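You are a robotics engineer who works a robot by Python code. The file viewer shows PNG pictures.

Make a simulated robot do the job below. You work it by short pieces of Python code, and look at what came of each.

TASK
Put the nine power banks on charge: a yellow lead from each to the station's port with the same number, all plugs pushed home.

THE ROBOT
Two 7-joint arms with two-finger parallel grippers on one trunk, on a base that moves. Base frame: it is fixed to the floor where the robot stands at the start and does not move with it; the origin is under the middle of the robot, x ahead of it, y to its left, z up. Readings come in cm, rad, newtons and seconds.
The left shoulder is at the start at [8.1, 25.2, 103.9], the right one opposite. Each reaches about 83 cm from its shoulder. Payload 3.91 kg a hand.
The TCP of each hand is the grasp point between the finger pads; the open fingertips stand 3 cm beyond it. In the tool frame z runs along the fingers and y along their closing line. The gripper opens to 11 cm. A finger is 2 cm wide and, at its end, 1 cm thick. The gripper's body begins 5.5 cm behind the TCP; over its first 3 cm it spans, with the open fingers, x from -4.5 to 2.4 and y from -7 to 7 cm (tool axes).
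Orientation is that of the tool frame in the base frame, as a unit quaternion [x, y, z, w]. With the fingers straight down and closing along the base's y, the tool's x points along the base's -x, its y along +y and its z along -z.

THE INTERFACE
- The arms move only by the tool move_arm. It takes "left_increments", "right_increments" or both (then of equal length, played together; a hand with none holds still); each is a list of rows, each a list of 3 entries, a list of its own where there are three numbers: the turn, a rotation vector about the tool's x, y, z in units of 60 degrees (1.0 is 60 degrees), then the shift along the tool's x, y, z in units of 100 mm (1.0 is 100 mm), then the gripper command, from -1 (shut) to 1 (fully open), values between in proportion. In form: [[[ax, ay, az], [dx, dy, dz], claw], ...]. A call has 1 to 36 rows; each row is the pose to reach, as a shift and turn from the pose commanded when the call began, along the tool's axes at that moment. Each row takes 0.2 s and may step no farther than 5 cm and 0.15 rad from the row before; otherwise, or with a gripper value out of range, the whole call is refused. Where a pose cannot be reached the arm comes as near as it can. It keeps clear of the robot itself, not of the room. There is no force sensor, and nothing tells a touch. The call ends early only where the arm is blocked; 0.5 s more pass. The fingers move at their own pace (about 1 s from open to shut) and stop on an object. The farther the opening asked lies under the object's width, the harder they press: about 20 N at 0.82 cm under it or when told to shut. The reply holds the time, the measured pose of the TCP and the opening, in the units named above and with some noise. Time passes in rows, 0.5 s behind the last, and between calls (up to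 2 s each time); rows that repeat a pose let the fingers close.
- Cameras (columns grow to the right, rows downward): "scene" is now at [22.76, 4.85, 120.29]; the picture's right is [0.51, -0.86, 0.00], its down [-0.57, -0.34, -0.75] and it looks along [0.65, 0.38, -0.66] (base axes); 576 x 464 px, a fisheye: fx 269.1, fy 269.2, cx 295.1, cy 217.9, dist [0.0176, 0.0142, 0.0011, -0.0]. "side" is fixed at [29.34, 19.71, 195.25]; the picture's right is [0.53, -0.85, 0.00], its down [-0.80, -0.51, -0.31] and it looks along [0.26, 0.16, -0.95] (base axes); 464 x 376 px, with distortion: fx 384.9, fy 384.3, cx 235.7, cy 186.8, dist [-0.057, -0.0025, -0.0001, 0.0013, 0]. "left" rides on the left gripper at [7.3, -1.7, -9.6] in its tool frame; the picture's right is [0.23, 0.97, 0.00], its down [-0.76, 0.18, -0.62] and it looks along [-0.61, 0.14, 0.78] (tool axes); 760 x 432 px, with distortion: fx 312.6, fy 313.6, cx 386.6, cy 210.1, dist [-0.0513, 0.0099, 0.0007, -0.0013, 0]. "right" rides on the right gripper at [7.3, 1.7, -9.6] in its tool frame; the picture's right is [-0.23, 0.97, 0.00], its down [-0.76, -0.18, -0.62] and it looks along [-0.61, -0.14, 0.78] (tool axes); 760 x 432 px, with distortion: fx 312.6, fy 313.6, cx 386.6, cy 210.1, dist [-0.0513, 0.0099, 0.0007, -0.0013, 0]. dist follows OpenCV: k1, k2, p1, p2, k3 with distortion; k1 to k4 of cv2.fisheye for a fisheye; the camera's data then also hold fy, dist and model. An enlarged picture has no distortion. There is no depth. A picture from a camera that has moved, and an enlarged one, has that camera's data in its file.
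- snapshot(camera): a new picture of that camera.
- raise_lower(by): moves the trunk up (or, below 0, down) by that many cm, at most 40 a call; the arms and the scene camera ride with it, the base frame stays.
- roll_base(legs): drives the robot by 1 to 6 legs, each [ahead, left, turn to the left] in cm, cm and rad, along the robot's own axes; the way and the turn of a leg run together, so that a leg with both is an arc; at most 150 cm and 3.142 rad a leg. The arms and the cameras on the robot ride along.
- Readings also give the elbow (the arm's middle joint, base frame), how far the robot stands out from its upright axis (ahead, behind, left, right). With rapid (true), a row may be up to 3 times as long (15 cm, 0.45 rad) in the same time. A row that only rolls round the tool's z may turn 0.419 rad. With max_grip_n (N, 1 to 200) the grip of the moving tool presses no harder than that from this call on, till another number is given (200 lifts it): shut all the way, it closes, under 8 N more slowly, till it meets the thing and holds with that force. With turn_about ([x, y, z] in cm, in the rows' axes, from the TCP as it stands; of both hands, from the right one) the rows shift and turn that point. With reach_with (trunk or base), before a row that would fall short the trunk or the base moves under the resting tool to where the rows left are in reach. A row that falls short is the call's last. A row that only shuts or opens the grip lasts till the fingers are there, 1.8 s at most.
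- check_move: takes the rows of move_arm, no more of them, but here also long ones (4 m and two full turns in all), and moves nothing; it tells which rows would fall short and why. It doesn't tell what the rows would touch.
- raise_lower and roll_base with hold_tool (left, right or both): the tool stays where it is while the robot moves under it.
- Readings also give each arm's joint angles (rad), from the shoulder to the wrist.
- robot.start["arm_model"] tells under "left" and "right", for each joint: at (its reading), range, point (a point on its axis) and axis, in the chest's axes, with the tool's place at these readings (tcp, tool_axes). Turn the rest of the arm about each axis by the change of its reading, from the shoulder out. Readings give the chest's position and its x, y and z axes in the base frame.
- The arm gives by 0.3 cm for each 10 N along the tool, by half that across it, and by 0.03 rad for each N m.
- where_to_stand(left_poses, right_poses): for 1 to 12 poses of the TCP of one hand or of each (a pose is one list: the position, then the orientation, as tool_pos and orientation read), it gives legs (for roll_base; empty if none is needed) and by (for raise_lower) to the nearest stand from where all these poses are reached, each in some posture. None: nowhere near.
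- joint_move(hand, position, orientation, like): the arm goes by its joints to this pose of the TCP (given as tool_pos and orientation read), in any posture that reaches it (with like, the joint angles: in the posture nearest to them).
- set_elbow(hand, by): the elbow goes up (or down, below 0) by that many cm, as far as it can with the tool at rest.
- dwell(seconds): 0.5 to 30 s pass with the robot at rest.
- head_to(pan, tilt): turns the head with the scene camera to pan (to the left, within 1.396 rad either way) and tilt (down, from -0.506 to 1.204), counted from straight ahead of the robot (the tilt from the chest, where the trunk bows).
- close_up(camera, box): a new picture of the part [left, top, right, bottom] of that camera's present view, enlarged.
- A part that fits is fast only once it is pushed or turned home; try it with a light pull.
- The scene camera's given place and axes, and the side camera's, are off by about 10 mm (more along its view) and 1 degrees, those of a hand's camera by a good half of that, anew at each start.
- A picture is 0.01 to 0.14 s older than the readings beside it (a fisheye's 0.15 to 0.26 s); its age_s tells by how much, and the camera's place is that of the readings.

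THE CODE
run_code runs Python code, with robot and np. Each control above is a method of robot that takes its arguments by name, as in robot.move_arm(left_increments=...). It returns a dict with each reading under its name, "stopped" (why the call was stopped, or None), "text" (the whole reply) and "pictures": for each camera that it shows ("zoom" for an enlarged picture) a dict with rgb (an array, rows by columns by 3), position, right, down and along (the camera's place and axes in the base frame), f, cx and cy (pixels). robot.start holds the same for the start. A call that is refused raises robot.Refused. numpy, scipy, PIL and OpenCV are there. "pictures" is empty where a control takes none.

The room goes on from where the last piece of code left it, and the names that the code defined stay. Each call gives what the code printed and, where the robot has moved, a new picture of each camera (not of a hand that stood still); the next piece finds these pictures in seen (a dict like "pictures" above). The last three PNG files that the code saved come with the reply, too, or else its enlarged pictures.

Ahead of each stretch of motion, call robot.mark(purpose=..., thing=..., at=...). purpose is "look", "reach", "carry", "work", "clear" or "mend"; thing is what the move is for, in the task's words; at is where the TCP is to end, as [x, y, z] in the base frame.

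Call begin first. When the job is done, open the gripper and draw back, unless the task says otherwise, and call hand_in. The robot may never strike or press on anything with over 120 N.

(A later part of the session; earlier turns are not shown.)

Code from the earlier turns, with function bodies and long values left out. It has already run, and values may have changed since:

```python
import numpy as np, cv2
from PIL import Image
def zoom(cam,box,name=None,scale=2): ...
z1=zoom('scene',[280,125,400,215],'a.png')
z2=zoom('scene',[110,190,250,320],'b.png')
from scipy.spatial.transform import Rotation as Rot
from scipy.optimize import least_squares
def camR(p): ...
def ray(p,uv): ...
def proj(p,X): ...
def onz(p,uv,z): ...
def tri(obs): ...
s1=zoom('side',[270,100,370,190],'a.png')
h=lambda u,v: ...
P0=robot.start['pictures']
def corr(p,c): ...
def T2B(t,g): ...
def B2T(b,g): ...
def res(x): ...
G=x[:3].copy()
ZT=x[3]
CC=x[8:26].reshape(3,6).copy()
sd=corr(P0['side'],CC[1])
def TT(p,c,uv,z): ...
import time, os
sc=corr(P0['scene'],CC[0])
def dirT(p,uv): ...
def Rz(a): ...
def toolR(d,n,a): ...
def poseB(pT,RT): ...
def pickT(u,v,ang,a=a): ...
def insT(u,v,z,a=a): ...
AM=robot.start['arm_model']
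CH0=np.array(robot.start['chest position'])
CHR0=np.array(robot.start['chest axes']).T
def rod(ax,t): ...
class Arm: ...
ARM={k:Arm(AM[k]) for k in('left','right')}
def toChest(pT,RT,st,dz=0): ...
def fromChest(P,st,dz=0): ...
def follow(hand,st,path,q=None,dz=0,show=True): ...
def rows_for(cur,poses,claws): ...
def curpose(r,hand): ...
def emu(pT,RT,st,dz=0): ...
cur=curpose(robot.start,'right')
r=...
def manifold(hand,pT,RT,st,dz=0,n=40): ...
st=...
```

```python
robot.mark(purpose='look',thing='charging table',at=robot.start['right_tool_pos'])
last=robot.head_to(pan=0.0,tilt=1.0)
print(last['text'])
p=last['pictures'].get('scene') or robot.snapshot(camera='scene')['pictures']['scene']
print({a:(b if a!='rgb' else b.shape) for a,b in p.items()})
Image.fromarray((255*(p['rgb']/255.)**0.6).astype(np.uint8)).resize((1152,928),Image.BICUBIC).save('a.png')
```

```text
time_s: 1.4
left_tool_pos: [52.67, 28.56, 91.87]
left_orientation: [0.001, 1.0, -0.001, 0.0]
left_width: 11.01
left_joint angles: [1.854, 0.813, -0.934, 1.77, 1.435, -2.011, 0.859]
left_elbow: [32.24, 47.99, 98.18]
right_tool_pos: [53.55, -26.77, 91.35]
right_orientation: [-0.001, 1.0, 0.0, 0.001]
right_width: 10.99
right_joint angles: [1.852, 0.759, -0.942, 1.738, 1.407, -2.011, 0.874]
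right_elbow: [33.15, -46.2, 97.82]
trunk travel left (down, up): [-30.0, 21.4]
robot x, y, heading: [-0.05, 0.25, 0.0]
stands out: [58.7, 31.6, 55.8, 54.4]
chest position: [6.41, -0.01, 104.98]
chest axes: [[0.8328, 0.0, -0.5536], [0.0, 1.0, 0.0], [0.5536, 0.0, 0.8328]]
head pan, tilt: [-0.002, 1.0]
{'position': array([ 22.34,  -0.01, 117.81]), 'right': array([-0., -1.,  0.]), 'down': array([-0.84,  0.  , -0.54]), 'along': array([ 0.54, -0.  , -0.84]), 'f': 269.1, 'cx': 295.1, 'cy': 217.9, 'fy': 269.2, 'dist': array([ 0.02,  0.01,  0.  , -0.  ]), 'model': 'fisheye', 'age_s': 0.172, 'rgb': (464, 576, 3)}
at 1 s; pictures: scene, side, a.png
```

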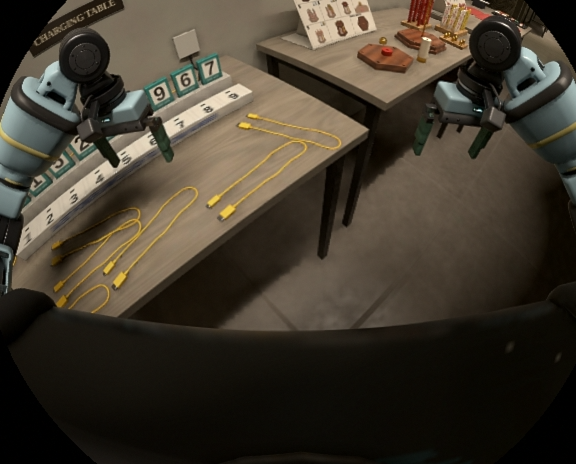

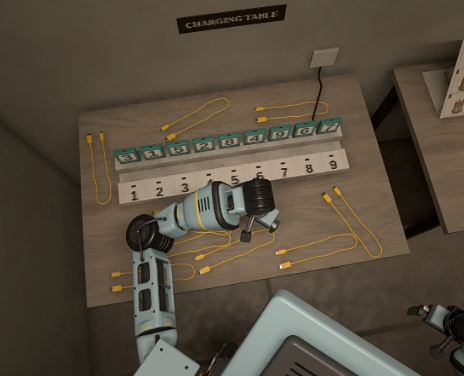

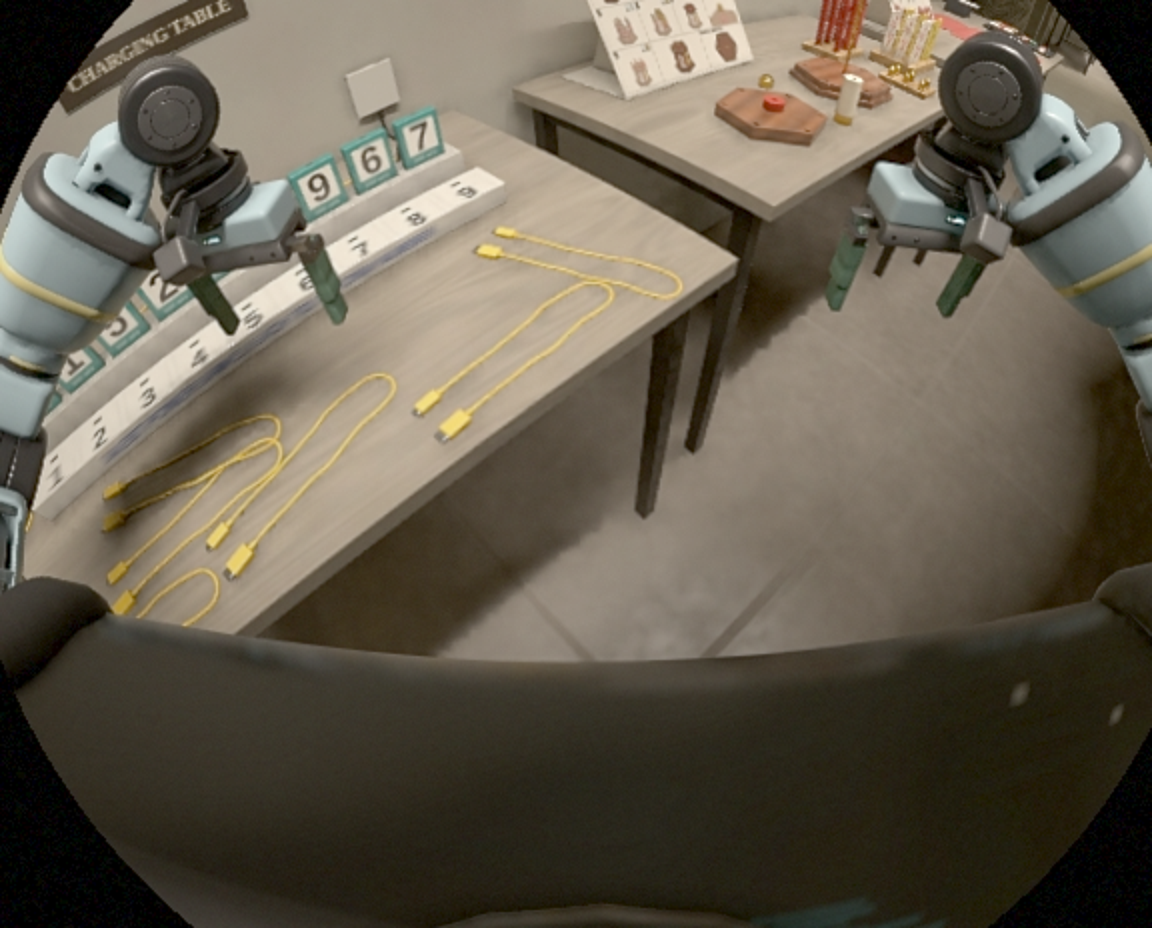

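```python
tests=dict(MA=pickT(-28.6,13.5,1.79),LA=pickT(-29.7,40,1.54),L2A=pickT(-23.4,27.8,1.73),L3C=pickT(-8.9,25.3,1.38),R1A=pickT(-31.2,-10.3,1.66),s1=insT(0,31.4,81.7),s5=insT(0,0,81.7),s9=insT(0,-31.4,81.7),b1=insT(8.3,31.4,90.3),b9=insT(8.3,-31.4,90.3))
for st,dz in[((-60,15,0),0),((-58,15,0),12),((-62,12,0.3),12)]:
    print(st,dz)
    for nm,ps in tests.items():
        S=manifold('right',*ps,st,dz,14);print(' ',nm,len(S),*(S[[0,-1]] if len(S) else ''))
print(robot.where_to_stand(right_poses=[poseB(*pickT(27,0,1.57))])['text'])
print(robot.where_to_stand(right_poses=[poseB(*pickT(45,0,1.57))])['text'])
zz=zoom('scene',[95,200,155,260],'a.png',1.5)
```

```text
(-60, 15, 0) 0
  MA 13 [-43.28 -14.57  71.9    0.77   0.17  -0.4    2.37   1.14  -1.89   2.47] [-23.68 -23.41 115.88   2.64   0.46  -2.51   2.37   1.22   0.06  -3.  ]
  LA 8 [-45.71   4.99  74.78   0.74  -0.4   -0.92   1.92   0.32  -1.6    2.67] [-19.7   -1.88 106.76   2.28  -0.17  -1.98   1.92   0.7   -0.52  -2.  ]
  L2A 13 [-40.73  -0.96  73.78   0.86  -0.23  -0.57   2.01   0.73  -1.84   2.41] [-20.09 -11.16 113.98   2.52   0.1   -2.27   2.01   1.93   0.01   2.89]
  L3C 10 [-36.44   1.37  76.63   1.01  -0.33  -0.31   1.75   0.53  -1.72   2.37] [-20.68 -10.08 115.71   2.59   0.05  -2.45   1.75   1.44   0.14  -2.62]
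  R1A 11 [-54.89 -27.88  75.67   0.39   0.52   0.44   2.39   1.69  -1.98   2.15] [-51.52 -43.45 107.15   1.03   1.73  -0.94   2.39   2.25  -0.79   1.67]
  s1 12 [-26.45   5.07  88.59   1.56  -0.4   -0.97   1.2   -0.02  -1.67   1.02] [-23.54   5.07 112.65   2.51  -0.4   -2.17   1.2    1.38  -1.04   1.76]
  s5 14 [-32.84  -9.54  76.46   1.11   0.01  -0.33   2.02  -0.06  -1.82   0.31] [-24.63 -20.19 120.35   2.78   0.36  -2.49   2.02   0.9   -0.82   1.99]
  s9 14 [-29.26 -12.99  79.48   1.26   0.03   0.66   1.85   0.06  -1.83  -0.64] [-34.18 -31.   123.08  -0.05   2.48  -0.16   1.85   2.86   0.13  -0.4 ]
  b1 13 [-22.42   5.46 103.8    2.13  -0.4   -1.31   0.73   0.7   -1.39   1.11] [-22.9    5.46 109.18   2.36  -0.4   -1.83   0.73   1.26  -1.19   1.25]
  b9 14 [-22.81 -14.63  88.08   1.58   0.08   0.57   1.52  -0.07  -1.79  -0.59] [-35.98 -38.63 111.22   2.69   1.09  -2.2    1.52   1.49  -0.76   0.49]
(-58, 15, 0) 12
  MA 14 [-51.17 -14.75  82.8    0.47   0.17  -0.39   2.2    0.94  -1.7    2.06] [-18.52 -21.6  116.6    2.26   0.4   -2.57   2.2    2.26   0.17   2.  ]
  LA 9 [-43.39  -2.3   84.08   0.75  -0.16  -1.08   1.76   0.41  -1.21   2.72] [-18.8    0.1  109.47   2.01  -0.24  -2.17   1.76   0.31  -0.52  -1.81]
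  L2A 13 [-47.21  -0.9   83.9    0.59  -0.24  -0.51   1.87   0.58  -1.66   2.05] [-17.13  -4.75 119.22   2.33  -0.11  -2.52   1.87   2.09   0.29   2.66]
  L3C 14 [-40.42   0.56  85.71   0.8   -0.3   -0.3    1.63   0.49  -1.48   2.15] [-16.61  -8.74 117.96   2.29   0.01  -2.51   1.63   2.07   0.21   2.86]
  R1A 11 [-59.28 -21.51  85.86   0.2    0.31   0.39   2.21   1.35  -1.95   1.7 ] [-45.62 -43.28 113.85   2.28   1.5   -2.56   2.21   2.17  -0.56   1.44]
  s1 13 [-29.69   5.07  94.12   1.28  -0.4   -0.97   1.14  -0.26  -1.46   1.03] [-20.25   5.07 114.4    2.17  -0.4   -2.17   1.14   1.02  -1.11   1.88]
  s5 13 [-42.19   2.84  86.11   0.74  -0.4   -0.03   1.97  -0.36  -1.38  -0.13] [-19.5  -23.8  118.35   2.3    0.49  -2.3    1.97   0.55  -1.05   1.99]
  s9 13 [-28.17  -5.02  91.05   1.26  -0.23   1.02   1.8   -0.07  -1.57  -1.04] [-37.21 -41.04 117.83   2.5    1.23  -2.53   1.8    0.61  -0.43   1.29]
  b1 13 [-22.36   5.27 105.07   1.74  -0.4   -1.11   0.84   0.21  -1.38   1.1 ] [-20.32   5.27 116.32   2.22  -0.4   -2.03   0.84   1.17  -1.07   1.49]
  b9 14 [-23.46  -9.06  95.52   1.44  -0.1    0.83   1.58  -0.16  -1.59  -0.83] [-32.81 -38.26 121.92   2.63   1.05  -2.5    1.58   1.24  -0.44   0.81]
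(-62, 12, 0.3) 12
  MA 14 [-48.93 -19.29  83.94   0.35   0.28  -0.18   2.29   0.98  -1.56   2.16] [-16.05 -22.62 114.8    2.21   0.75  -2.57   2.29   2.67   0.23   1.52]
  LA 11 [-41.48  -2.99  83.59   0.74  -0.08  -0.85   1.84   0.36  -1.21   2.79] [-17.15   5.59 114.65   2.18  -0.11  -2.33   1.84   0.05  -0.57  -1.3 ]
  L2A 12 [-45.19  -3.85  83.02   0.6   -0.13  -0.31   1.97   0.62  -1.6    2.16] [-13.66 -11.45 112.33   2.11   0.42  -2.26   1.97   0.22  -0.23  -2.  ]
  L3C 14 [-38.94  -2.21  84.29   0.8   -0.13  -0.12   1.75   0.56  -1.45   2.26] [-13.56  -8.46 118.55   2.32   0.31  -2.57   1.75   2.36   0.28   2.56]
  R1A 9 [-60.4  -25.61  89.82  -0.09   0.29   0.64   2.27   1.45  -1.75   1.68] [-36.57 -41.26 119.65   0.7    1.77  -1.26   2.27   2.86  -0.33   0.76]
  s1 13 [-34.14   9.03  91.29   1.12  -0.4   -0.43   1.28  -0.63  -1.41   0.78] [-17.62   6.46 117.29   2.26  -0.14  -2.29   1.29   1.09  -1.09   2.04]
  s5 13 [-41.93   4.45  86.01   0.78  -0.4    0.3    2.08  -0.36  -1.38  -0.19] [-16.98 -24.56 117.87   2.33   0.83  -2.35   2.08   0.5   -1.13   2.03]
  s9 13 [-41.7  -24.71  86.47   0.52   0.44   0.69   1.89   0.57  -1.37  -0.17] [-37.32 -41.69 117.35   1.3    1.7   -1.34   1.89   0.57  -0.46   1.26]
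  b1 13 [-27.09  10.83  98.4    1.45  -0.4   -0.28   1.05  -0.52  -1.43   0.7 ] [-17.87   6.08 121.16   2.38  -0.13  -2.31   1.05   1.36  -0.98   1.69]
  b9 13 [-22.19  -9.45  93.31   1.35   0.14   1.01   1.7   -0.07  -1.67  -0.8 ] [-34.35 -40.68 116.49   0.66   1.61  -0.36   1.7    1.11  -0.65   0.7 ]
legs: [[30.0, 30.0, 0.0], [0.0, 0.0, 1.047]]
by: 10.0
legs: [[105.0, 112.5, 0.0]]
by: 0.0
at 1 s; pictures: scene, side, a.png
```

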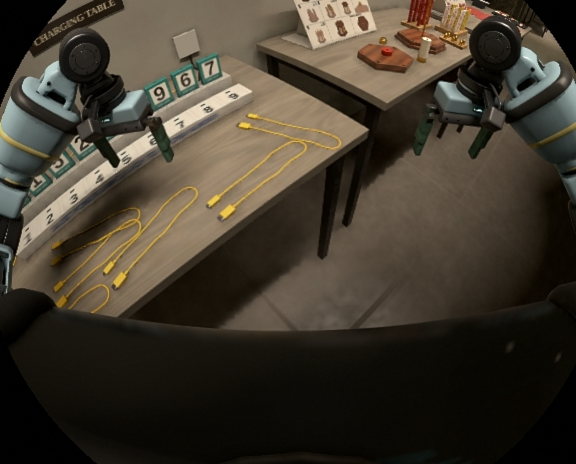

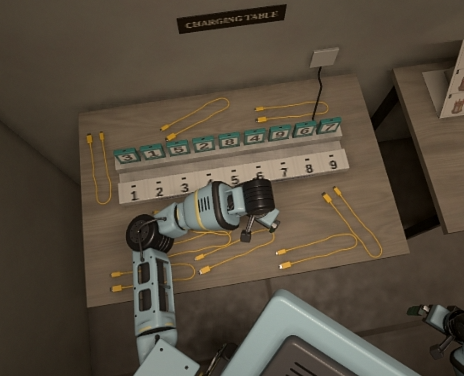

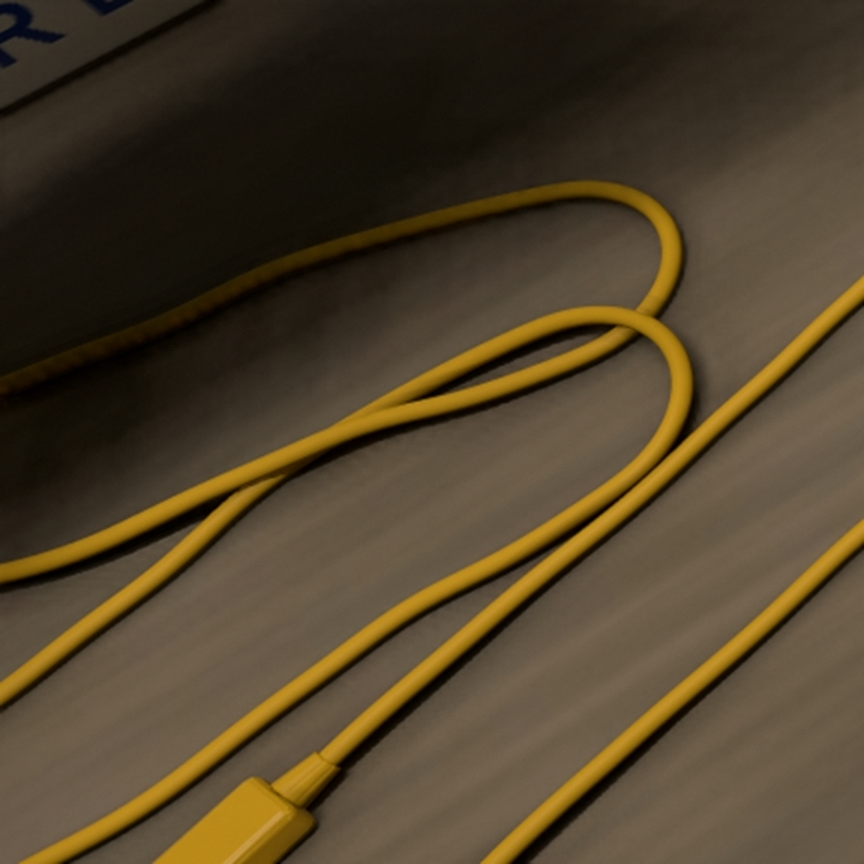

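```python
SC1=p
robot.mark(purpose='reach',thing='yellow lead',at=[53.5,-26.8,101.4])
last=robot.raise_lower(by=10)
print(last['text'])
```

```text
time_s: 3.1
left_tool_pos: [52.54, 28.51, 101.8]
left_orientation: [0.001, 1.0, -0.001, -0.001]
left_width: 11.01
left_joint angles: [1.759, 0.78, -0.949, 1.695, 1.41, -2.007, 0.817]
left_elbow: [31.36, 47.25, 108.31]
right_tool_pos: [53.46, -26.78, 101.32]
right_orientation: [-0.001, 1.0, 0.0, 0.0]
right_width: 10.99
right_joint angles: [1.758, 0.726, -0.956, 1.662, 1.384, -2.005, 0.829]
right_elbow: [32.25, -45.44, 107.93]
trunk travel left (down, up): [-40.0, 11.4]
robot x, y, heading: [-0.05, 0.25, 0.0]
stands out: [58.8, 29.1, 54.9, 53.5]
chest position: [4.64, -0.06, 114.47]
chest axes: [[0.8921, 0.0, -0.4518], [0.0, 1.0, 0.0], [0.4518, 0.0, 0.8921]]
head pan, tilt: [-0.002, 1.0]
at 3 s; pictures: scene, right, left, side
```

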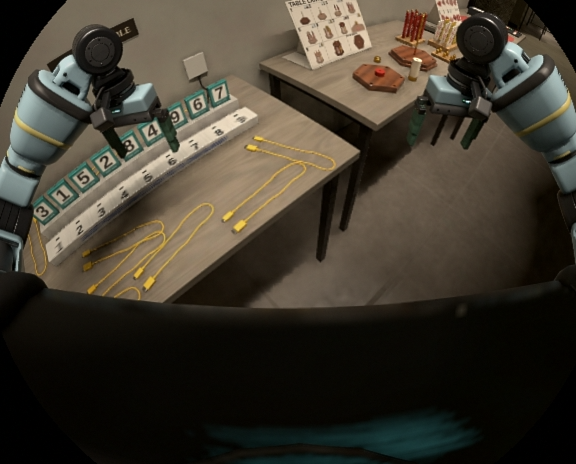

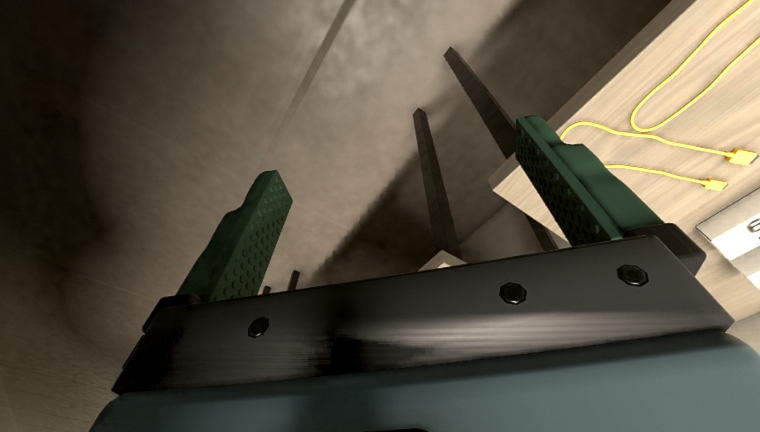

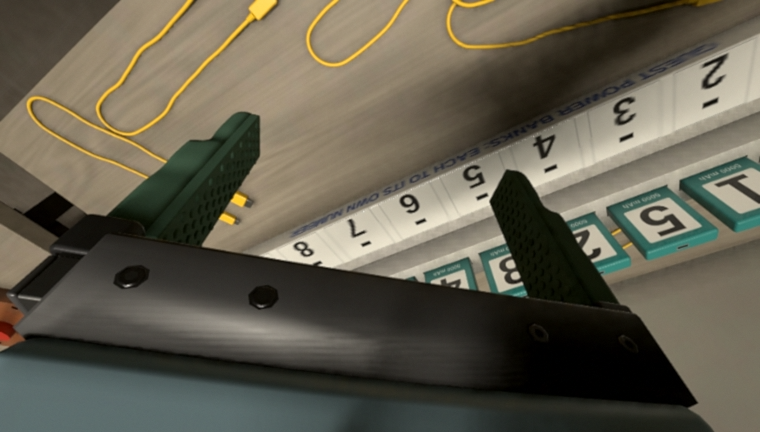

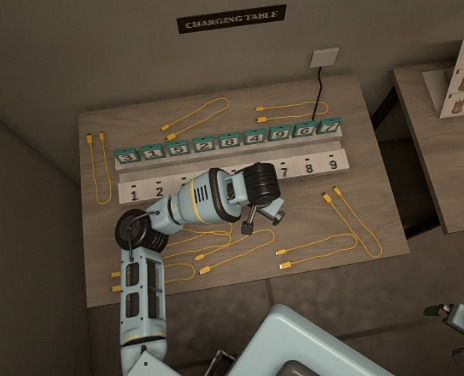

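```python
def setchest(r):
    global CH0,CHR0
    x,y,hd=r['robot x, y, heading'];Rb=Rz(hd)
    CH0=Rb.T@(np.array(r['chest position'])-[x,y,0]);CHR0=Rb.T@np.array(r['chest axes']).T
setchest(last)
print(last['right_tool_pos'],last['right_orientation'],last['robot x, y, heading'])
KEEP={}
KEEP['l1']=(seen['left'],zoom('left',[280,150,520,290]),zoom('left',[520,60,760,270]))
KEEP['sc1']=(seen['scene'],zoom('scene',[25,150,125,260]),zoom('scene',[100,110,190,200]),zoom('scene',[170,75,265,165]))
tests['R2A']=pickT(-12.6,-27.4,0.41);tests['R2C']=pickT(-10.8,-31.4,0.39)
for st in[(-59,10,0.2)]:
    for nm,ps in tests.items():
        S=manifold('right',*ps,st,0,16);print(' ',nm,len(S),*(S[[0,len(S)//2,-1]] if len(S) else ''),sep='\n    ')
```

```text
[53.46, -26.78, 101.32] [-0.001, 1.0, 0.0, 0.0] [-0.05, 0.25, 0.0]
 
    MA
    16
    [-48.89 -16.74  80.32   0.33   0.11  -0.31   2.28   0.85  -1.7    2.19]
    [-24.62 -32.64  98.38   1.36   0.85  -1.58   2.28   1.05  -0.65   2.93]
    [-15.04 -20.87 115.93   2.2    0.47  -2.56   2.28   2.59   0.29   1.8 ]
 
    LA
    12
    [-42.77  -2.03  82.64   0.63  -0.25  -0.9    1.73   0.3   -1.25   2.74]
    [-48.59   1.21  83.69   0.46  -0.4   -0.75   1.73   0.18  -1.31   2.5 ]
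    [-20.28   5.37 116.1    2.19  -0.34  -2.34   1.73   0.08  -0.48  -1.14]
 
    L2A
    15
    [-39.28  -9.67  81.46   0.67  -0.02  -0.63   1.9    0.72  -1.46   2.41]
    [-21.56 -18.9   93.27   1.33   0.4   -1.42   1.9    1.02  -0.81   3.  ]
    [-14.31 -10.79 113.36   2.09   0.18  -2.29   1.9    0.14  -0.19  -1.76]
 
    L3C
    16
    [-34.84  -8.38  83.15   0.81  -0.04  -0.44   1.69   0.63  -1.34   2.5 ]
    [-23.11 -19.15  91.48   1.23   0.39  -1.12   1.69   0.95  -0.87   3.  ]
    [-15.02  -8.23 118.59   2.27   0.08  -2.57   1.69   2.33   0.27   2.75]
 
    R1A
    10
    [-59.66 -31.93  88.29  -0.17   0.44   0.44   2.37   1.45  -1.63   1.86]
    [-45.51 -46.9  110.27   2.2    1.77  -2.56   2.37   1.87  -0.57   1.76]
    [-39.91 -46.21 114.84   0.64   1.68  -1.13   2.37   2.17  -0.35   1.51]
 
    s1
    15
    [-29.37   5.16  92.88   1.2   -0.4   -0.75   1.1   -0.38  -1.49   1.  ]
    [-19.12   1.36 104.72   1.77  -0.19  -1.66   1.1    0.61  -1.42   1.63]
    [-20.92   6.26 116.05   2.19  -0.38  -2.35   1.1    1.29  -1.02   1.93]
 
    s5
    15
    [-41.25   0.57  84.04   0.67  -0.4    0.06   2.04  -0.44  -1.44  -0.06]
    [-20.85 -30.08 102.02   1.56   0.78  -1.46   2.04   0.43  -1.46   1.51]
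    [-16.27 -24.44 118.11   2.27   0.59  -2.33   2.04   0.62  -1.14   2.07]
 
    s9
    15
    [-41.56 -29.42  84.7    0.47   0.48   0.47   1.98   0.53  -1.42  -0.02]
    [-38.57 -45.85 112.11   2.58   1.58  -2.57   1.98   0.67  -0.67   1.1 ]
    [-38.25 -45.78 112.74   0.28   1.59  -0.28   1.98   0.66  -0.65   1.13]
 
    b1
    15
    [-23.3    6.33 102.41   1.58  -0.4   -0.72   0.78  -0.11  -1.43   0.98]
    [-19.17   3.46 109.87   1.92  -0.25  -1.56   0.78   0.75  -1.31   1.35]
    [-21.23   6.35 117.89   2.26  -0.38  -2.37   0.78   1.59  -0.96   1.51]
 
    b9
    16
    [-22.59 -11.03  91.57   1.26   0.     0.86   1.76  -0.14  -1.71  -0.73]
    [-34.09 -44.18 111.11   1.57   1.43  -1.22   1.76   1.03  -0.87   0.72]
    [-25.62 -30.97 131.9   -0.2    2.47  -0.26   1.76   2.86   0.14  -0.26]
 
    R2A
    12
    [-54.86 -24.81  82.91   0.1    0.23   0.74   2.18   0.95  -1.33   2.52]
    [-53.47 -45.48 105.04  -0.66   1.07   0.58   2.18   0.85  -0.41  -2.9 ]
    [-44.48 -46.92 115.59   1.37   1.78  -1.77   2.19  -0.42  -0.27  -1.37]
 
    R2C
    15
    [-53.17 -27.61  83.7    0.13   0.32   0.78   2.06   1.02  -1.31   2.5 ]
    [-51.02 -46.57 108.6   -0.84   1.18   0.72   2.06   1.01  -0.26  -2.96]
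    [-44.56 -46.89 116.05   1.34   1.79  -1.72   2.06   2.53   0.16   2.01]
at 3 s; pictures: 030_zoom.png, 031_zoom.png, 032_zoom.png
```

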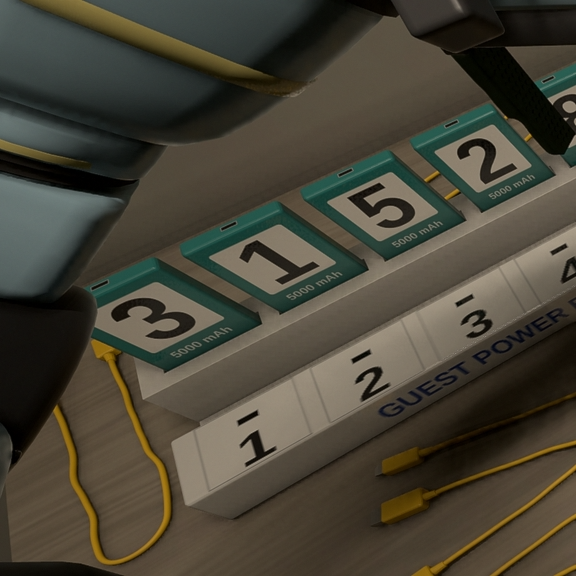

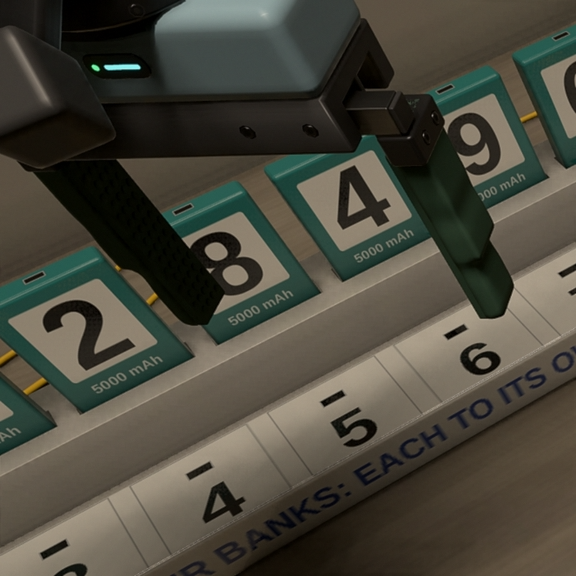

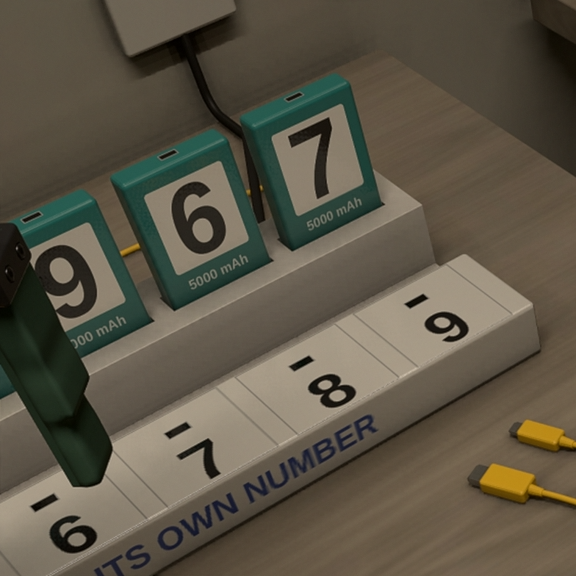

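```python
def leg_to(stT):
    x,y,hd=last['robot x, y, heading'];tg=T2B([stT[0],stT[1],0],G)[0];th=stT[2]+G[2]-hd
    d=Rz(hd).T@(tg-[x,y,0])
    V=np.eye(2) if abs(th)<1e-4 else np.array([[np.sin(th),-(1-np.cos(th))],[1-np.cos(th),np.sin(th)]])/th
    w=np.linalg.solve(V,d[:2]);return [float(w[0]),float(w[1]),float(th)]
lg=leg_to((-58,15,0));print(lg)
robot.mark(purpose='reach',thing='yellow lead',at=list(T2B([-4.5,-11.8,101.3],G)[0]))
last=robot.roll_base(legs=[lg]);print(last['text'])
def standT():
    x,y,hd=last['robot x, y, heading'];t=B2T([x,y,0],G)[0];return (t[0],t[1],hd-G[2])
print(standT())
```

```text
[15.833404943154653, 9.895557558870298, 0.7359140216204868]
time_s: 5.8
left_tool_pos: [30.18, 71.4, 101.93]
left_orientation: [-0.364, 0.931, -0.001, 0.0]
left_width: 11.01
left_joint angles: [1.761, 0.78, -0.949, 1.695, 1.41, -2.009, 0.817]
left_elbow: [1.97, 70.71, 108.44]
right_tool_pos: [68.32, 31.21, 101.41]
right_orientation: [-0.363, 0.932, 0.0, 0.0]
right_width: 10.99
right_joint angles: [1.759, 0.726, -0.955, 1.663, 1.384, -2.005, 0.829]
right_elbow: [65.81, 3.33, 108.04]
trunk travel left (down, up): [-39.9, 11.5]
robot x, y, heading: [10.77, 14.79, 0.739]
stands out: [58.8, 29.1, 54.9, 53.5]
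chest position: [14.18, 17.92, 114.52]
chest axes: [[0.6558, 0.6048, -0.4518], [-0.678, 0.7351, -0.0002], [0.332, 0.3064, 0.8921]]
head pan, tilt: [-0.002, 1.0]
(np.float64(-58.14204551650761), np.float64(15.055751286261025), np.float64(0.003085978379513188))
at 6 s; pictures: scene, right, left, side
```

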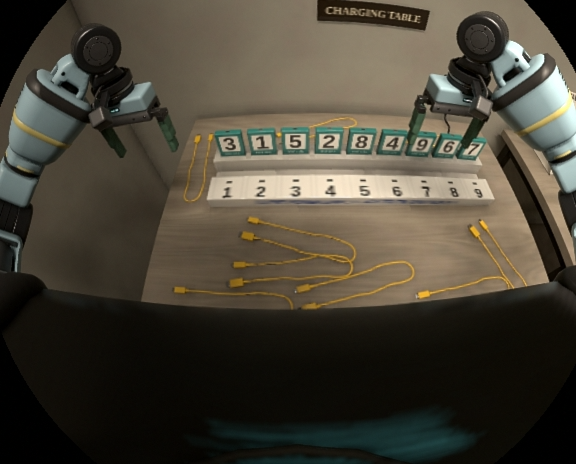

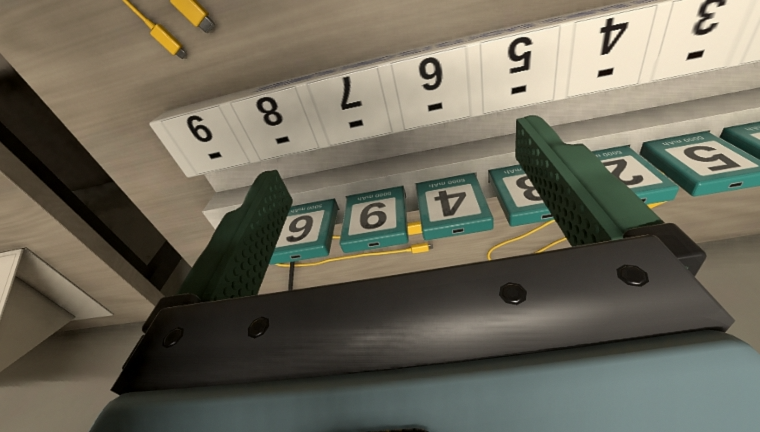

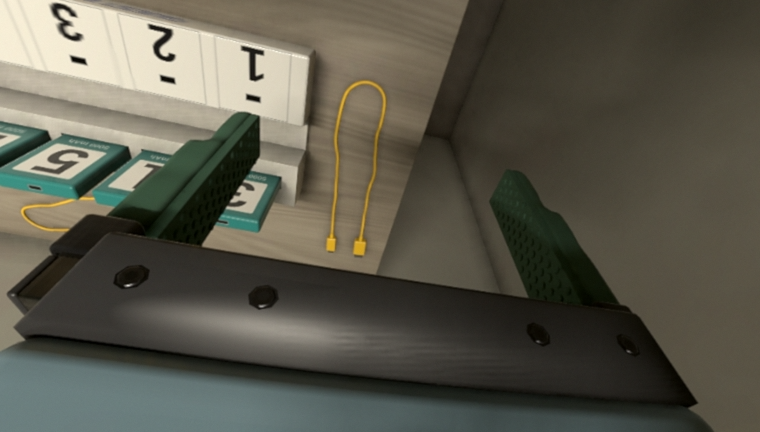

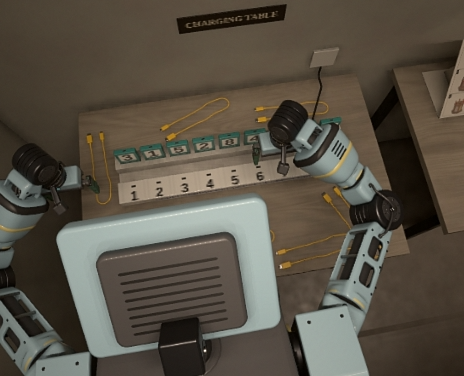

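```python
setchest(last)
def corrC(p,c):
    q=dict(p);R=camR(p);U,_,Vt=np.linalg.svd(R);R=U@Vt
    q['position']=p['position']+R@c[:3];R=R@Rot.from_rotvec(c[3:6]).as_matrix()
    q['right'],q['down'],q['along']=R.T;return q
CAL={k:np.zeros(6) for k in('scene','side','left','right')}
for k,i,p in(('scene',0,P0['scene']),('side',1,P0['side'])): CAL[k]=np.r_[camR(p).T@CC[i,:3],camR(p).T@CC[i,3:]]
SZ={'scene':(576,464),'side':(464,376),'left':(760,432),'right':(760,432)}
def snap(cam):
    r=robot.snapshot(camera=cam);p=r['pictures'][cam];p['cam']=cam;return p
def zoomAt(cam,full,X,k=6):
    W,H=SZ[cam];u,v=proj(corrC(full,CAL[cam]),X)[0];w,hh=W/k/2,H/k/2
    u=np.clip(u,w,W-w);v=np.clip(v,hh,H-hh)
    p=robot.close_up(camera=cam,box=[int(u-w),int(v-hh),int(u+w),int(v+hh)])['pictures']['zoom'];p['cam']=cam;return p
ST=dict(zs=81.71,zb=90.28,ub=8.34,pit=7.85)
def portT(kind,i): return np.array([0,(5-i)*ST['pit'],ST['zs']]) if kind=='s' else np.array([ST['ub'],(5-i)*ST['pit'],ST['zb']])
ps=[snap('right') for _ in range(5)]
for p in ps: print(np.array2string(np.r_[p['position'],p['along'],p['right']],precision=4))
r=robot.snapshot(camera='right');print(r['text'])
FR=ps[-1]
a1=zoomAt('right',FR,T2B(portT('s',6),G));a2=zoomAt('right',FR,T2B(portT('b',6),G))
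print(a1['f'],a1['cx'],a1['cy'],a1['rgb'].shape)
Image.fromarray(np.vstack([a1['rgb'],a2['rgb']])).save('a.png')
```

```text
[ 61.85    27.55   111.08     0.5412   0.3068  -0.7828  -0.4927   0.8702   0.0004]
[ 61.85    27.55   111.08     0.5412   0.3068  -0.7828  -0.4927   0.8702   0.0004]
[ 61.85    27.55   111.08     0.5412   0.3068  -0.7828  -0.4927   0.8702   0.0004]
[ 61.85    27.55   111.08     0.5412   0.3068  -0.7828  -0.4927   0.8702   0.0004]
[ 61.85    27.55   111.08     0.5412   0.3068  -0.7828  -0.4927   0.8702   0.0004]
taken
1833.1 107.9 815.6 (434, 760, 3)
at 6 s; pictures: a.png
```

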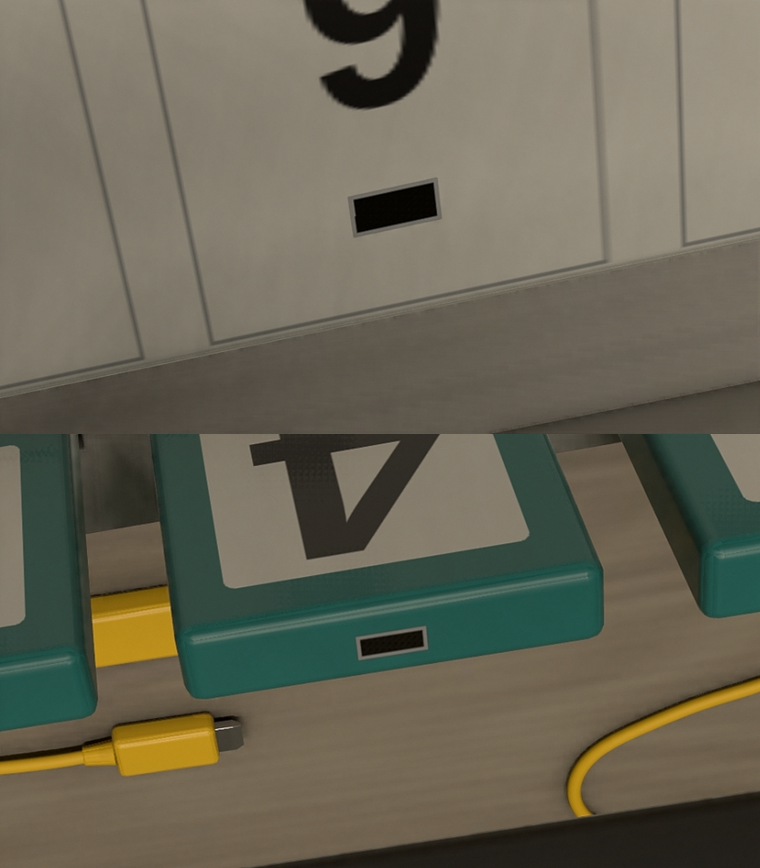

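```python
from scipy import ndimage as ndi
PW={'s':(0.55,1.32),'b':(0.33,0.92)}
SG=np.array([[1,1],[1,-1],[-1,-1],[-1,1]])*0.5
def portCornersT(kind,i):
    c=portT(kind,i);return c+np.c_[SG*PW[kind],np.zeros(4)]
def find_port(p,pred,maxd=None):
    g=p['rgb'].astype(float).max(2);g=cv2.GaussianBlur(g,(0,0),0.6)
    c=pred.mean(0);area=abs(cv2.contourArea(pred.astype(np.float32)));L=np.linalg.norm(pred[0]-pred[1])
    maxd=maxd or 1.5*L;best=None
    for T in(20,28,38,50,65):
        lab,n=ndi.label(g<T)
        for k,sl in enumerate(ndi.find_objects(lab)):
            m=lab[sl]==k+1;A=m.sum()
            if not(0.5*area<A<1.6*area):continue
            yy,xx=np.nonzero(m);xy=np.c_[xx+sl[1].start,yy+sl[0].start];cc=xy.mean(0);d=np.linalg.norm(cc-c)
            if d>maxd:continue
            pp=(pred-c)*1.25+cc;ins=np.mean([cv2.pointPolygonTest(pp.astype(np.float32),(float(a),float(b)),False)>=0 for a,b in xy[::max(1,len(xy)//60)]])
            if ins<0.93:continue
            s=d/maxd+abs(np.log(A/area))
            if best is None or s<best[0]:best=(s,cc)
    if best is None:return None
    Q=pred-c+best[1]
    for it in range(3):
        lines=[];cc=Q.mean(0)
        for k in range(4):
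            a,b=Q[k],Q[(k+1)%4];t=(b-a)/np.linalg.norm(b-a);n=np.array([t[1],-t[0]]);dist=n@(a-cc)
            if dist<0:n=-n;dist=-dist
            hw=max(2.5,min(dist*0.8,0.07*L+2));s=np.arange(-hw,hw+.01,0.2);base=a+np.linspace(.18,.82,15)[:,None]*(b-a)
            xy=base[:,None,:]+s[None,:,None]*n;pr=ndi.map_coordinates(g,[xy[...,1],xy[...,0]],order=1,mode='nearest')
            off=[]
            for v in pr:
                dv=np.gradient(v);j=np.argmax(dv*(v<v.min()+0.6*(v.max()-v.min())));w=slice(max(0,j-8),j+9);ww=np.clip(dv[w],0,None)**2;off.append((s[w]*ww).sum()/(ww.sum()+1e-9))
            off=np.array(off);x=np.linspace(-1,1,15);ok=np.abs(off-np.median(off))<1.5+(2 if it==0 else 0)
            if ok.sum()<5:return None
            co=np.polyfit(x[ok],off[ok],1)
            if np.linalg.norm(b-a)<25:co=np.array([0,np.median(off[ok])])
            lines.append((base[0]+n*np.polyval(co,-1),base[-1]+n*np.polyval(co,1)))
        Qn=[]
        for k in range(4):
            (a,b),(e,f)=lines[k-1],lines[k];t=np.linalg.solve(np.array([b-a,e-f]).T,e-a)[0];Qn.append(a+t*(b-a))
        Q=np.array(Qn)
    return Q
OBS=[]
def strip(p): return {k:v for k,v in p.items() if k!='rgb'}
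def crop(p,c,r=60,out=150,polys=()):
    M=np.array([[out/2/r,0,out/2-c[0]*out/2/r],[0,out/2/r,out/2-c[1]*out/2/r]]);im=cv2.warpAffine(p['rgb'],M,(out,out),flags=cv2.INTER_CUBIC)
    for Q,col in polys: cv2.polylines(im,[((Q@M[:,:2].T+M[:,2])*16).astype(np.int32)],True,col,1,cv2.LINE_AA,4)
    return im
def mosaic(ims,name,n=8):
    if not ims: ims=[np.zeros((20,20,3),np.uint8)]
    ims=list(ims);n=min(n,len(ims))
    while len(ims)%n:ims.append(ims[0]*0)
    Image.fromarray(np.vstack([np.hstack(ims[i:i+n]) for i in range(0,len(ims),n)])).save(name)
VIEW=[0]
def collect(cam,items,full=None,maxd=None,k=6):
    full=full or snap(cam);ims=[];W,H=SZ[cam];VIEW[0]+=1
    for kind,i in items:
        X=T2B(portCornersT(kind,i),G);cf=corrC(full,CAL[cam]);uv=proj(cf,X.mean(0))[0]
        if not(8<uv[0]<W-8 and 8<uv[1]<H-8) or (X.mean(0)-cf['position'])@cf['along']<0.55*np.linalg.norm(X.mean(0)-cf['position']):continue
        p=zoomAt(cam,full,X.mean(0),k);pred=proj(corrC(p,CAL[cam]),X);Q=find_port(p,pred,maxd)
        if Q is None: continue
        OBS.append(dict(cam=cam,p=strip(p),kind=kind,i=i,Q=Q,view=VIEW[0]))
        im=crop(p,Q.mean(0),max(20,np.linalg.norm(Q[0]-Q[2])*.8),110,[(Q,(255,0,0))]);cv2.putText(im,cam[:2]+kind+str(i),(2,12),0,.45,(255,255,0));ims.append(im)
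    return ims
ALLP=[(k,i) for k in 'sb' for i in range(1,10)]
ims=[]
for cam in('right','left','scene','side'): ims+=collect(cam,ALLP)
mosaic(ims,'a.png',10);print(len(OBS))
```

```text
46
at 6 s; pictures: a.png
```

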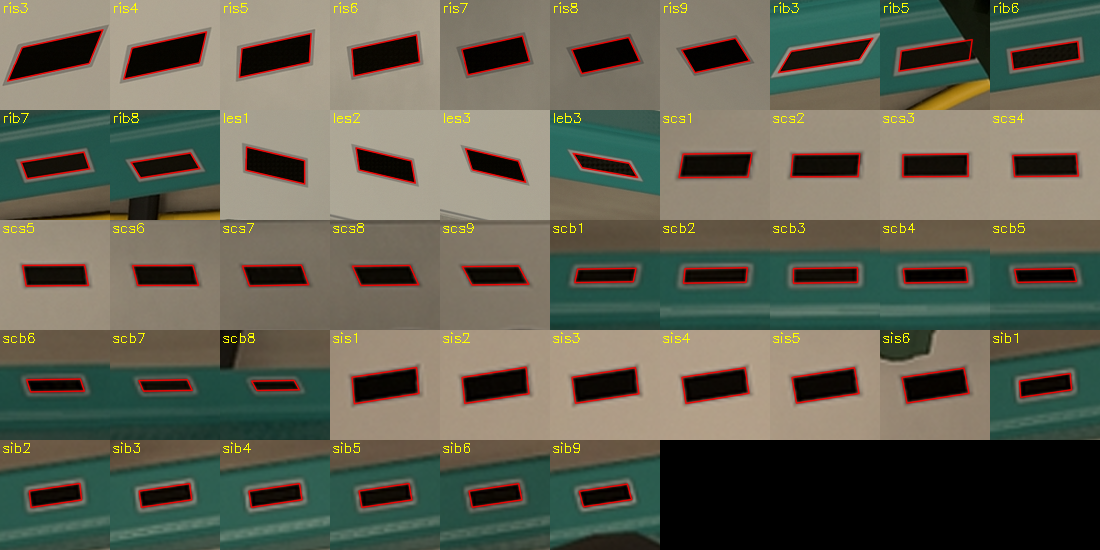

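```python
OBS=[o for o in OBS if not(o['cam']=='right' and o['kind']=='b' and o['i']==5)]
for o in OBS:o['stand']=1
def addpic(cam,p,view,stand):
    ims=[]
    for kind,i in ALLP:
        pred=proj(corrC(p,CAL[cam]),T2B(portCornersT(kind,i),G));H,W=p['rgb'].shape[:2];c=pred.mean(0)
        if not(15<c[0]<W-15 and 15<c[1]<H-15):continue
        Q=find_port(p,pred)
        if Q is None:continue
        OBS.append(dict(cam=cam,p=strip(p),kind=kind,i=i,Q=Q,view=view,stand=stand))
        im=crop(p,Q.mean(0),max(20,np.linalg.norm(Q[0]-Q[2])*.8),90,[(Q,(255,0,0))]);cv2.putText(im,cam[:2]+kind+str(i),(2,12),0,.45,(255,255,0));ims.append(im)
    return ims
ims=addpic('scene',z1,101,0)+addpic('scene',z2,101,0)+addpic('side',s1,102,0)
for p in KEEP['sc1'][1:]:ims+=addpic('scene',p,103,0)
for p in KEEP['l1'][1:]:ims+=addpic('left',p,104,0)
mosaic(ims,'a.png',10)
CAMS=['scene','side','left','right']
BOFF=np.zeros((10,3));STOFF={}
def pin(p,c,X):
    R=camR(p);t=p['position']+R@c[:3];R=R@Rot.from_rotvec(c[3:6]).as_matrix();Y=(X-t)@R
    return np.c_[p['f']*Y[:,0]/Y[:,2]+p['cx'],p['f']*Y[:,1]/Y[:,2]+p['cy']]
def portT(kind,i): return np.array([0,(5-i)*ST['pit'],ST['zs']]) if kind=='s' else np.array([ST['ub'],(5-i)*ST['pit'],ST['zb']])+BOFF[i]
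def BA(curstand,show=True,sv=(0.02,0.0008)):
    global G
    views=sorted({o['view'] for o in OBS});stands=sorted({o['stand'] for o in OBS}-{curstand});nv=len(views);ns=len(stands)
    def unpack(x): return x[:3],x[3:7],x[7:11],x[11:35].reshape(4,6),x[35:62].reshape(9,3),x[62:62+3*ns].reshape(-1,3),x[62+3*ns:].reshape(-1,6)
    def f(x):
        g,(zs,zb,ub,pit),pw,C,BO,SO,V=unpack(x);r=[]
        for o in OBS:
            i=o['i'];c=np.array([0,(5-i)*pit,zs]) if o['kind']=='s' else np.array([ub,(5-i)*pit,zb])+BO[i-1]
            gg=g+(SO[stands.index(o['stand'])] if o['stand']!=curstand and o['cam']!='side' else 0)
            X=T2B(c+np.c_[SG*(pw[:2] if o['kind']=='s' else pw[2:]),np.zeros(4)],gg)
            r.append(((pin(o['p'],C[CAMS.index(o['cam'])]+V[views.index(o['view'])],X)-o['Q'])/0.8).ravel())
        for k,s in enumerate((1,1,.55,.55)): r+=[C[k,:3]/(0.8*s),C[k,3:]/(0.012*s)]
        r+=[(BO/[.05,.1,.01]).ravel(),(SO/[.1,.1,.001]).ravel(),(V/np.repeat(sv,3)).ravel()]
        return np.concatenate(r)
    x0=np.r_[G,ST['zs'],ST['zb'],ST['ub'],ST['pit'],PW['s'],PW['b'],np.concatenate([CAL[c] for c in CAMS]),BOFF[1:].ravel(),np.zeros(3*ns+6*nv)]
    so=least_squares(f,x0,loss='soft_l1',x_scale='jac',max_nfev=15);g,s4,pw,C,BO,SO,V=unpack(so.x)
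    sd=unpack(np.sqrt(np.diag(np.linalg.inv(so.jac.T@so.jac))))
    G=g.copy();ST.update(zip(('zs','zb','ub','pit'),s4));PW['s']=tuple(pw[:2]);PW['b']=tuple(pw[2:]);BOFF[1:]=BO
    for k,c in enumerate(CAMS):CAL[c]=C[k].copy()
    rr=so.fun[:8*len(OBS)].reshape(-1,8)*.8
    if show:
        with np.printoptions(precision=3):
            print('G',g,sd[0],'st',s4,sd[1],'pw',pw);k=np.array([1,1,1,57.3,57.3,57.3])
            for j,c in enumerate(CAMS):print(c,C[j]*k,sd[3][j]*k)
            print('BO',BO[:,:2].T,'SO',SO);print('Vmax',np.abs(V).max(0)*k);print('rms',np.sqrt((rr**2).mean()),[(o['cam'],o['kind'],o['i'],o['view'],round(float(np.abs(e).max()),1)) for o,e in zip(OBS,rr) if np.abs(e).max()>3])
    return V
t0=time.time();BA(1);print(time.time()-t0)
```

```text
G [63.96  42.664  0.736] [0.273 0.234 0.004] st [81.71  90.27   8.341  7.856] [0.294 0.275 0.055 0.043] pw [0.555 1.313 0.33  0.922]
scene [-0.239  0.047 -1.378 -0.711 -0.904  0.905] [0.2   0.21  0.275 0.134 0.179 0.153]
side [-0.186  0.178  0.484 -0.045  0.014 -0.5  ] [0.27  0.402 0.513 0.197 0.122 0.195]
left [-0.083  0.101 -0.002 -0.122 -0.118 -0.179] [0.249 0.236 0.297 0.226 0.29  0.216]
right [-0.093  0.089  0.11  -0.146 -0.131 -0.023] [0.239 0.233 0.251 0.181 0.143 0.163]
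BO [[-0.007 -0.012  0.011 -0.006  0.002 -0.002 -0.01  -0.01  -0.005]
 [-0.005 -0.003 -0.051  0.004  0.006 -0.002  0.005  0.016 -0.   ]] SO [[-0.024 -0.03  -0.001]]
Vmax [0.154 0.027 0.191 0.047 0.443 0.175]
rms 2.067723652549904 [('left', 's', 1, 2, 18.7), ('left', 's', 2, 2, 10.0), ('left', 'b', 3, 2, 10.8), ('scene', 's', 7, 103, 3.0), ('left', 's', 6, 104, 3.9), ('left', 's', 7, 104, 6.2), ('left', 's', 8, 104, 8.5), ('left', 's', 2, 104, 6.1), ('left', 's', 3, 104, 3.4), ('left', 'b', 3, 104, 7.3)]
14.777672290802002
at 6 s; pictures: a.png
```

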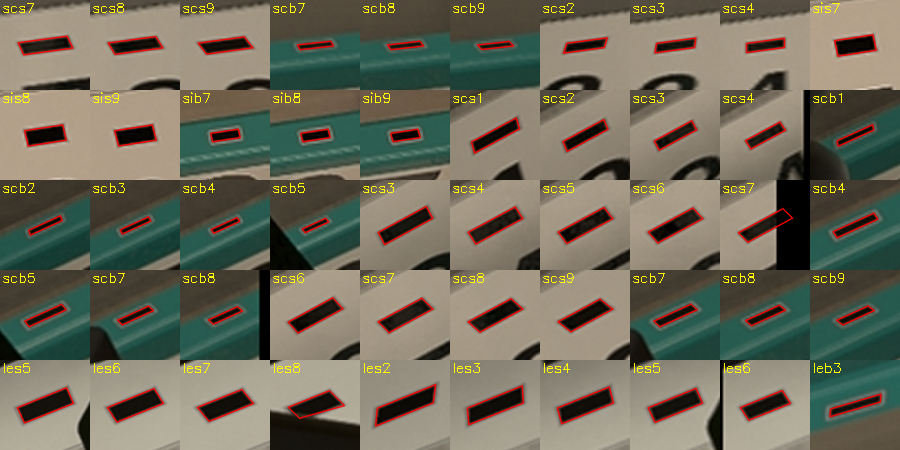

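```python
OBS=[o for o in OBS if not((o['view']==104 and o['kind']=='s' and o['i']==8) or (o['view']==103 and o['kind']=='s' and o['i']==7 and o['Q'][:,0].max()>565))]
def orth(R):
    U,_,Vt=np.linalg.svd(R);return U@Vt
def BA(curstand,show=True,sv=(0.02,0.0008),iters=8):
    global G
    views=sorted({o['view'] for o in OBS});stands=sorted({o['stand'] for o in OBS}-{curstand});nv=len(views);ns=len(stands);N=len(OBS)
    I=np.array([o['i'] for o in OBS]);B=np.array([o['kind']=='b' for o in OBS]);CI=np.array([CAMS.index(o['cam']) for o in OBS]);VI=np.array([views.index(o['view']) for o in OBS])
    SI=np.array([stands.index(o['stand']) if o['stand']!=curstand and o['cam']!='side' else ns for o in OBS])
    R0=np.array([orth(camR(o['p'])) for o in OBS]);T0=np.array([o['p']['position'] for o in OBS]);K=np.array([[o['p']['f'],o['p']['cx'],o['p']['cy']] for o in OBS]);Q=np.array([o['Q'] for o in OBS])
    def unpack(x): return x[:3],x[3:7],x[7:11],x[11:35].reshape(4,6),x[35:62].reshape(9,3),x[62:62+3*ns].reshape(-1,3),x[62+3*ns:].reshape(-1,6)
    def f(x):
        g,(zs,zb,ub,pit),pw,C,BO,SO,V=unpack(x)
        c=np.c_[B*ub,(5-I)*pit,np.where(B,zb,zs)]+B[:,None]*BO[I-1];w=np.where(B[:,None],pw[2:],pw[:2])
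        X=c[:,None,:]+np.concatenate([SG[None]*w[:,None,:],np.zeros((N,4,1))],2);gg=g+np.vstack([SO,np.zeros(3)])[SI];cs,sn=np.cos(gg[:,2:3]),np.sin(gg[:,2:3])
        X=np.stack([gg[:,0:1]+cs*X[...,0]-sn*X[...,1],gg[:,1:2]+sn*X[...,0]+cs*X[...,1],X[...,2]],2)
        cc=C[CI]+V[VI];t=T0+np.einsum('nij,nj->ni',R0,cc[:,:3]);R=R0@Rot.from_rotvec(cc[:,3:]).as_matrix();Y=(X-t[:,None])@R
        r=[((K[:,None,:1]*Y[...,:2]/Y[...,2:]+K[:,None,1:]-Q)/0.8).ravel()]
        for k,s in enumerate((1,1,.55,.55)): r+=[C[k,:3]/(0.8*s),C[k,3:]/(0.012*s)]
        r+=[(BO/[.05,.1,.01]).ravel(),(SO/[.1,.1,.001]).ravel(),(V/np.repeat(sv,3)).ravel()]
        return np.concatenate(r)
    x=np.r_[G,ST['zs'],ST['zb'],ST['ub'],ST['pit'],PW['s'],PW['b'],np.concatenate([CAL[c] for c in CAMS]),BOFF[1:].ravel(),np.zeros(3*ns+6*nv)]
    for it in range(iters):
        r=f(x)
        if it<3:J=np.array([(f(x+1e-6*e)-r)/1e-6 for e in np.eye(len(x))]).T
        w=np.ones(len(r))
        if it>1:w[:8*N]=1/np.sqrt(1+(r[:8*N]/2)**2)
        H=(J*w[:,None]**2).T@J;x=x-np.linalg.solve(H,J.T@(w**2*r))
    g,s4,pw,C,BO,SO,V=unpack(x);sd=unpack(np.sqrt(np.diag(np.linalg.inv(H))))
    G=g.copy();ST.update(zip(('zs','zb','ub','pit'),s4));PW['s']=tuple(pw[:2]);PW['b']=tuple(pw[2:]);BOFF[1:]=BO
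    for k,c in enumerate(CAMS):CAL[c]=C[k].copy()
    rr=f(x)[:8*N].reshape(-1,8)*.8
    if show:
        with np.printoptions(precision=3):
            print('G',g,sd[0],'st',s4,sd[1],'pw',pw);k=np.array([1,1,1,57.3,57.3,57.3])
            for j,c in enumerate(CAMS):print(c,C[j]*k,sd[3][j]*k)
            print('BO',BO[:,:2].T,'SO',SO);print('Vmax',np.abs(V).max(0)*k);print('rms',np.sqrt((rr**2).mean()),[(o['cam'],o['kind'],o['i'],o['view'],round(float(np.abs(e).max()),1)) for o,e in zip(OBS,rr) if np.abs(e).max()>3])
    return dict(zip(views,V))
t0=time.time();BA(1);print(time.time()-t0)
```

```text
G [63.654 42.756  0.737] [0.232 0.191 0.003] st [81.188 89.851  8.484  7.976] [0.244 0.23  0.037 0.028] pw [0.562 1.323 0.339 0.942]
scene [ 0.101  0.761 -2.179 -0.649 -1.164  0.884] [0.131 0.166 0.182 0.077 0.092 0.12 ]
side [-0.452  0.561 -0.913 -0.068  0.029 -0.542] [0.243 0.342 0.314 0.155 0.107 0.147]
left [ 0.108 -0.047  0.389  0.226 -0.158 -0.227] [0.154 0.17  0.202 0.092 0.101 0.12 ]
right [-0.099 -0.302 -0.066 -0.329 -0.087 -0.084] [0.209 0.201 0.212 0.115 0.105 0.123]
BO [[-0.001 -0.008  0.005 -0.009  0.002  0.003  0.004  0.005 -0.003]
 [-0.005 -0.011  0.002 -0.01  -0.006 -0.008 -0.007 -0.004 -0.003]] SO [[ 0.032 -0.063 -0.   ]]
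Vmax [0.003 0.003 0.009 0.035 0.023 0.013]
rms 0.28877832481328847 []
0.23949837684631348
at 6 s; pictures: none, as the robot has not moved
```

```python
ZT=77.8
FS=snap('scene');FR=snap('right');FL=snap('left');FD=snap('side')
X=T2B([-12,-29.8,78.3],G)
b1=zoomAt('right',FR,X);b2=zoomAt('scene',FS,X);b3=zoomAt('side',FD,X)
b4=zoomAt('scene',FS,T2B([-27,14.2,78.3],G));b5=zoomAt('scene',FS,T2B([-11,26.5,78.3],G));b6=zoomAt('scene',FS,T2B([-21.5,28,78.3],G))
Image.fromarray(b1['rgb']).save('a.png');Image.fromarray(np.hstack([b4['rgb'],b6['rgb']])).save('b.png')
```

```text
at 6 s; pictures: a.png, b.png
```

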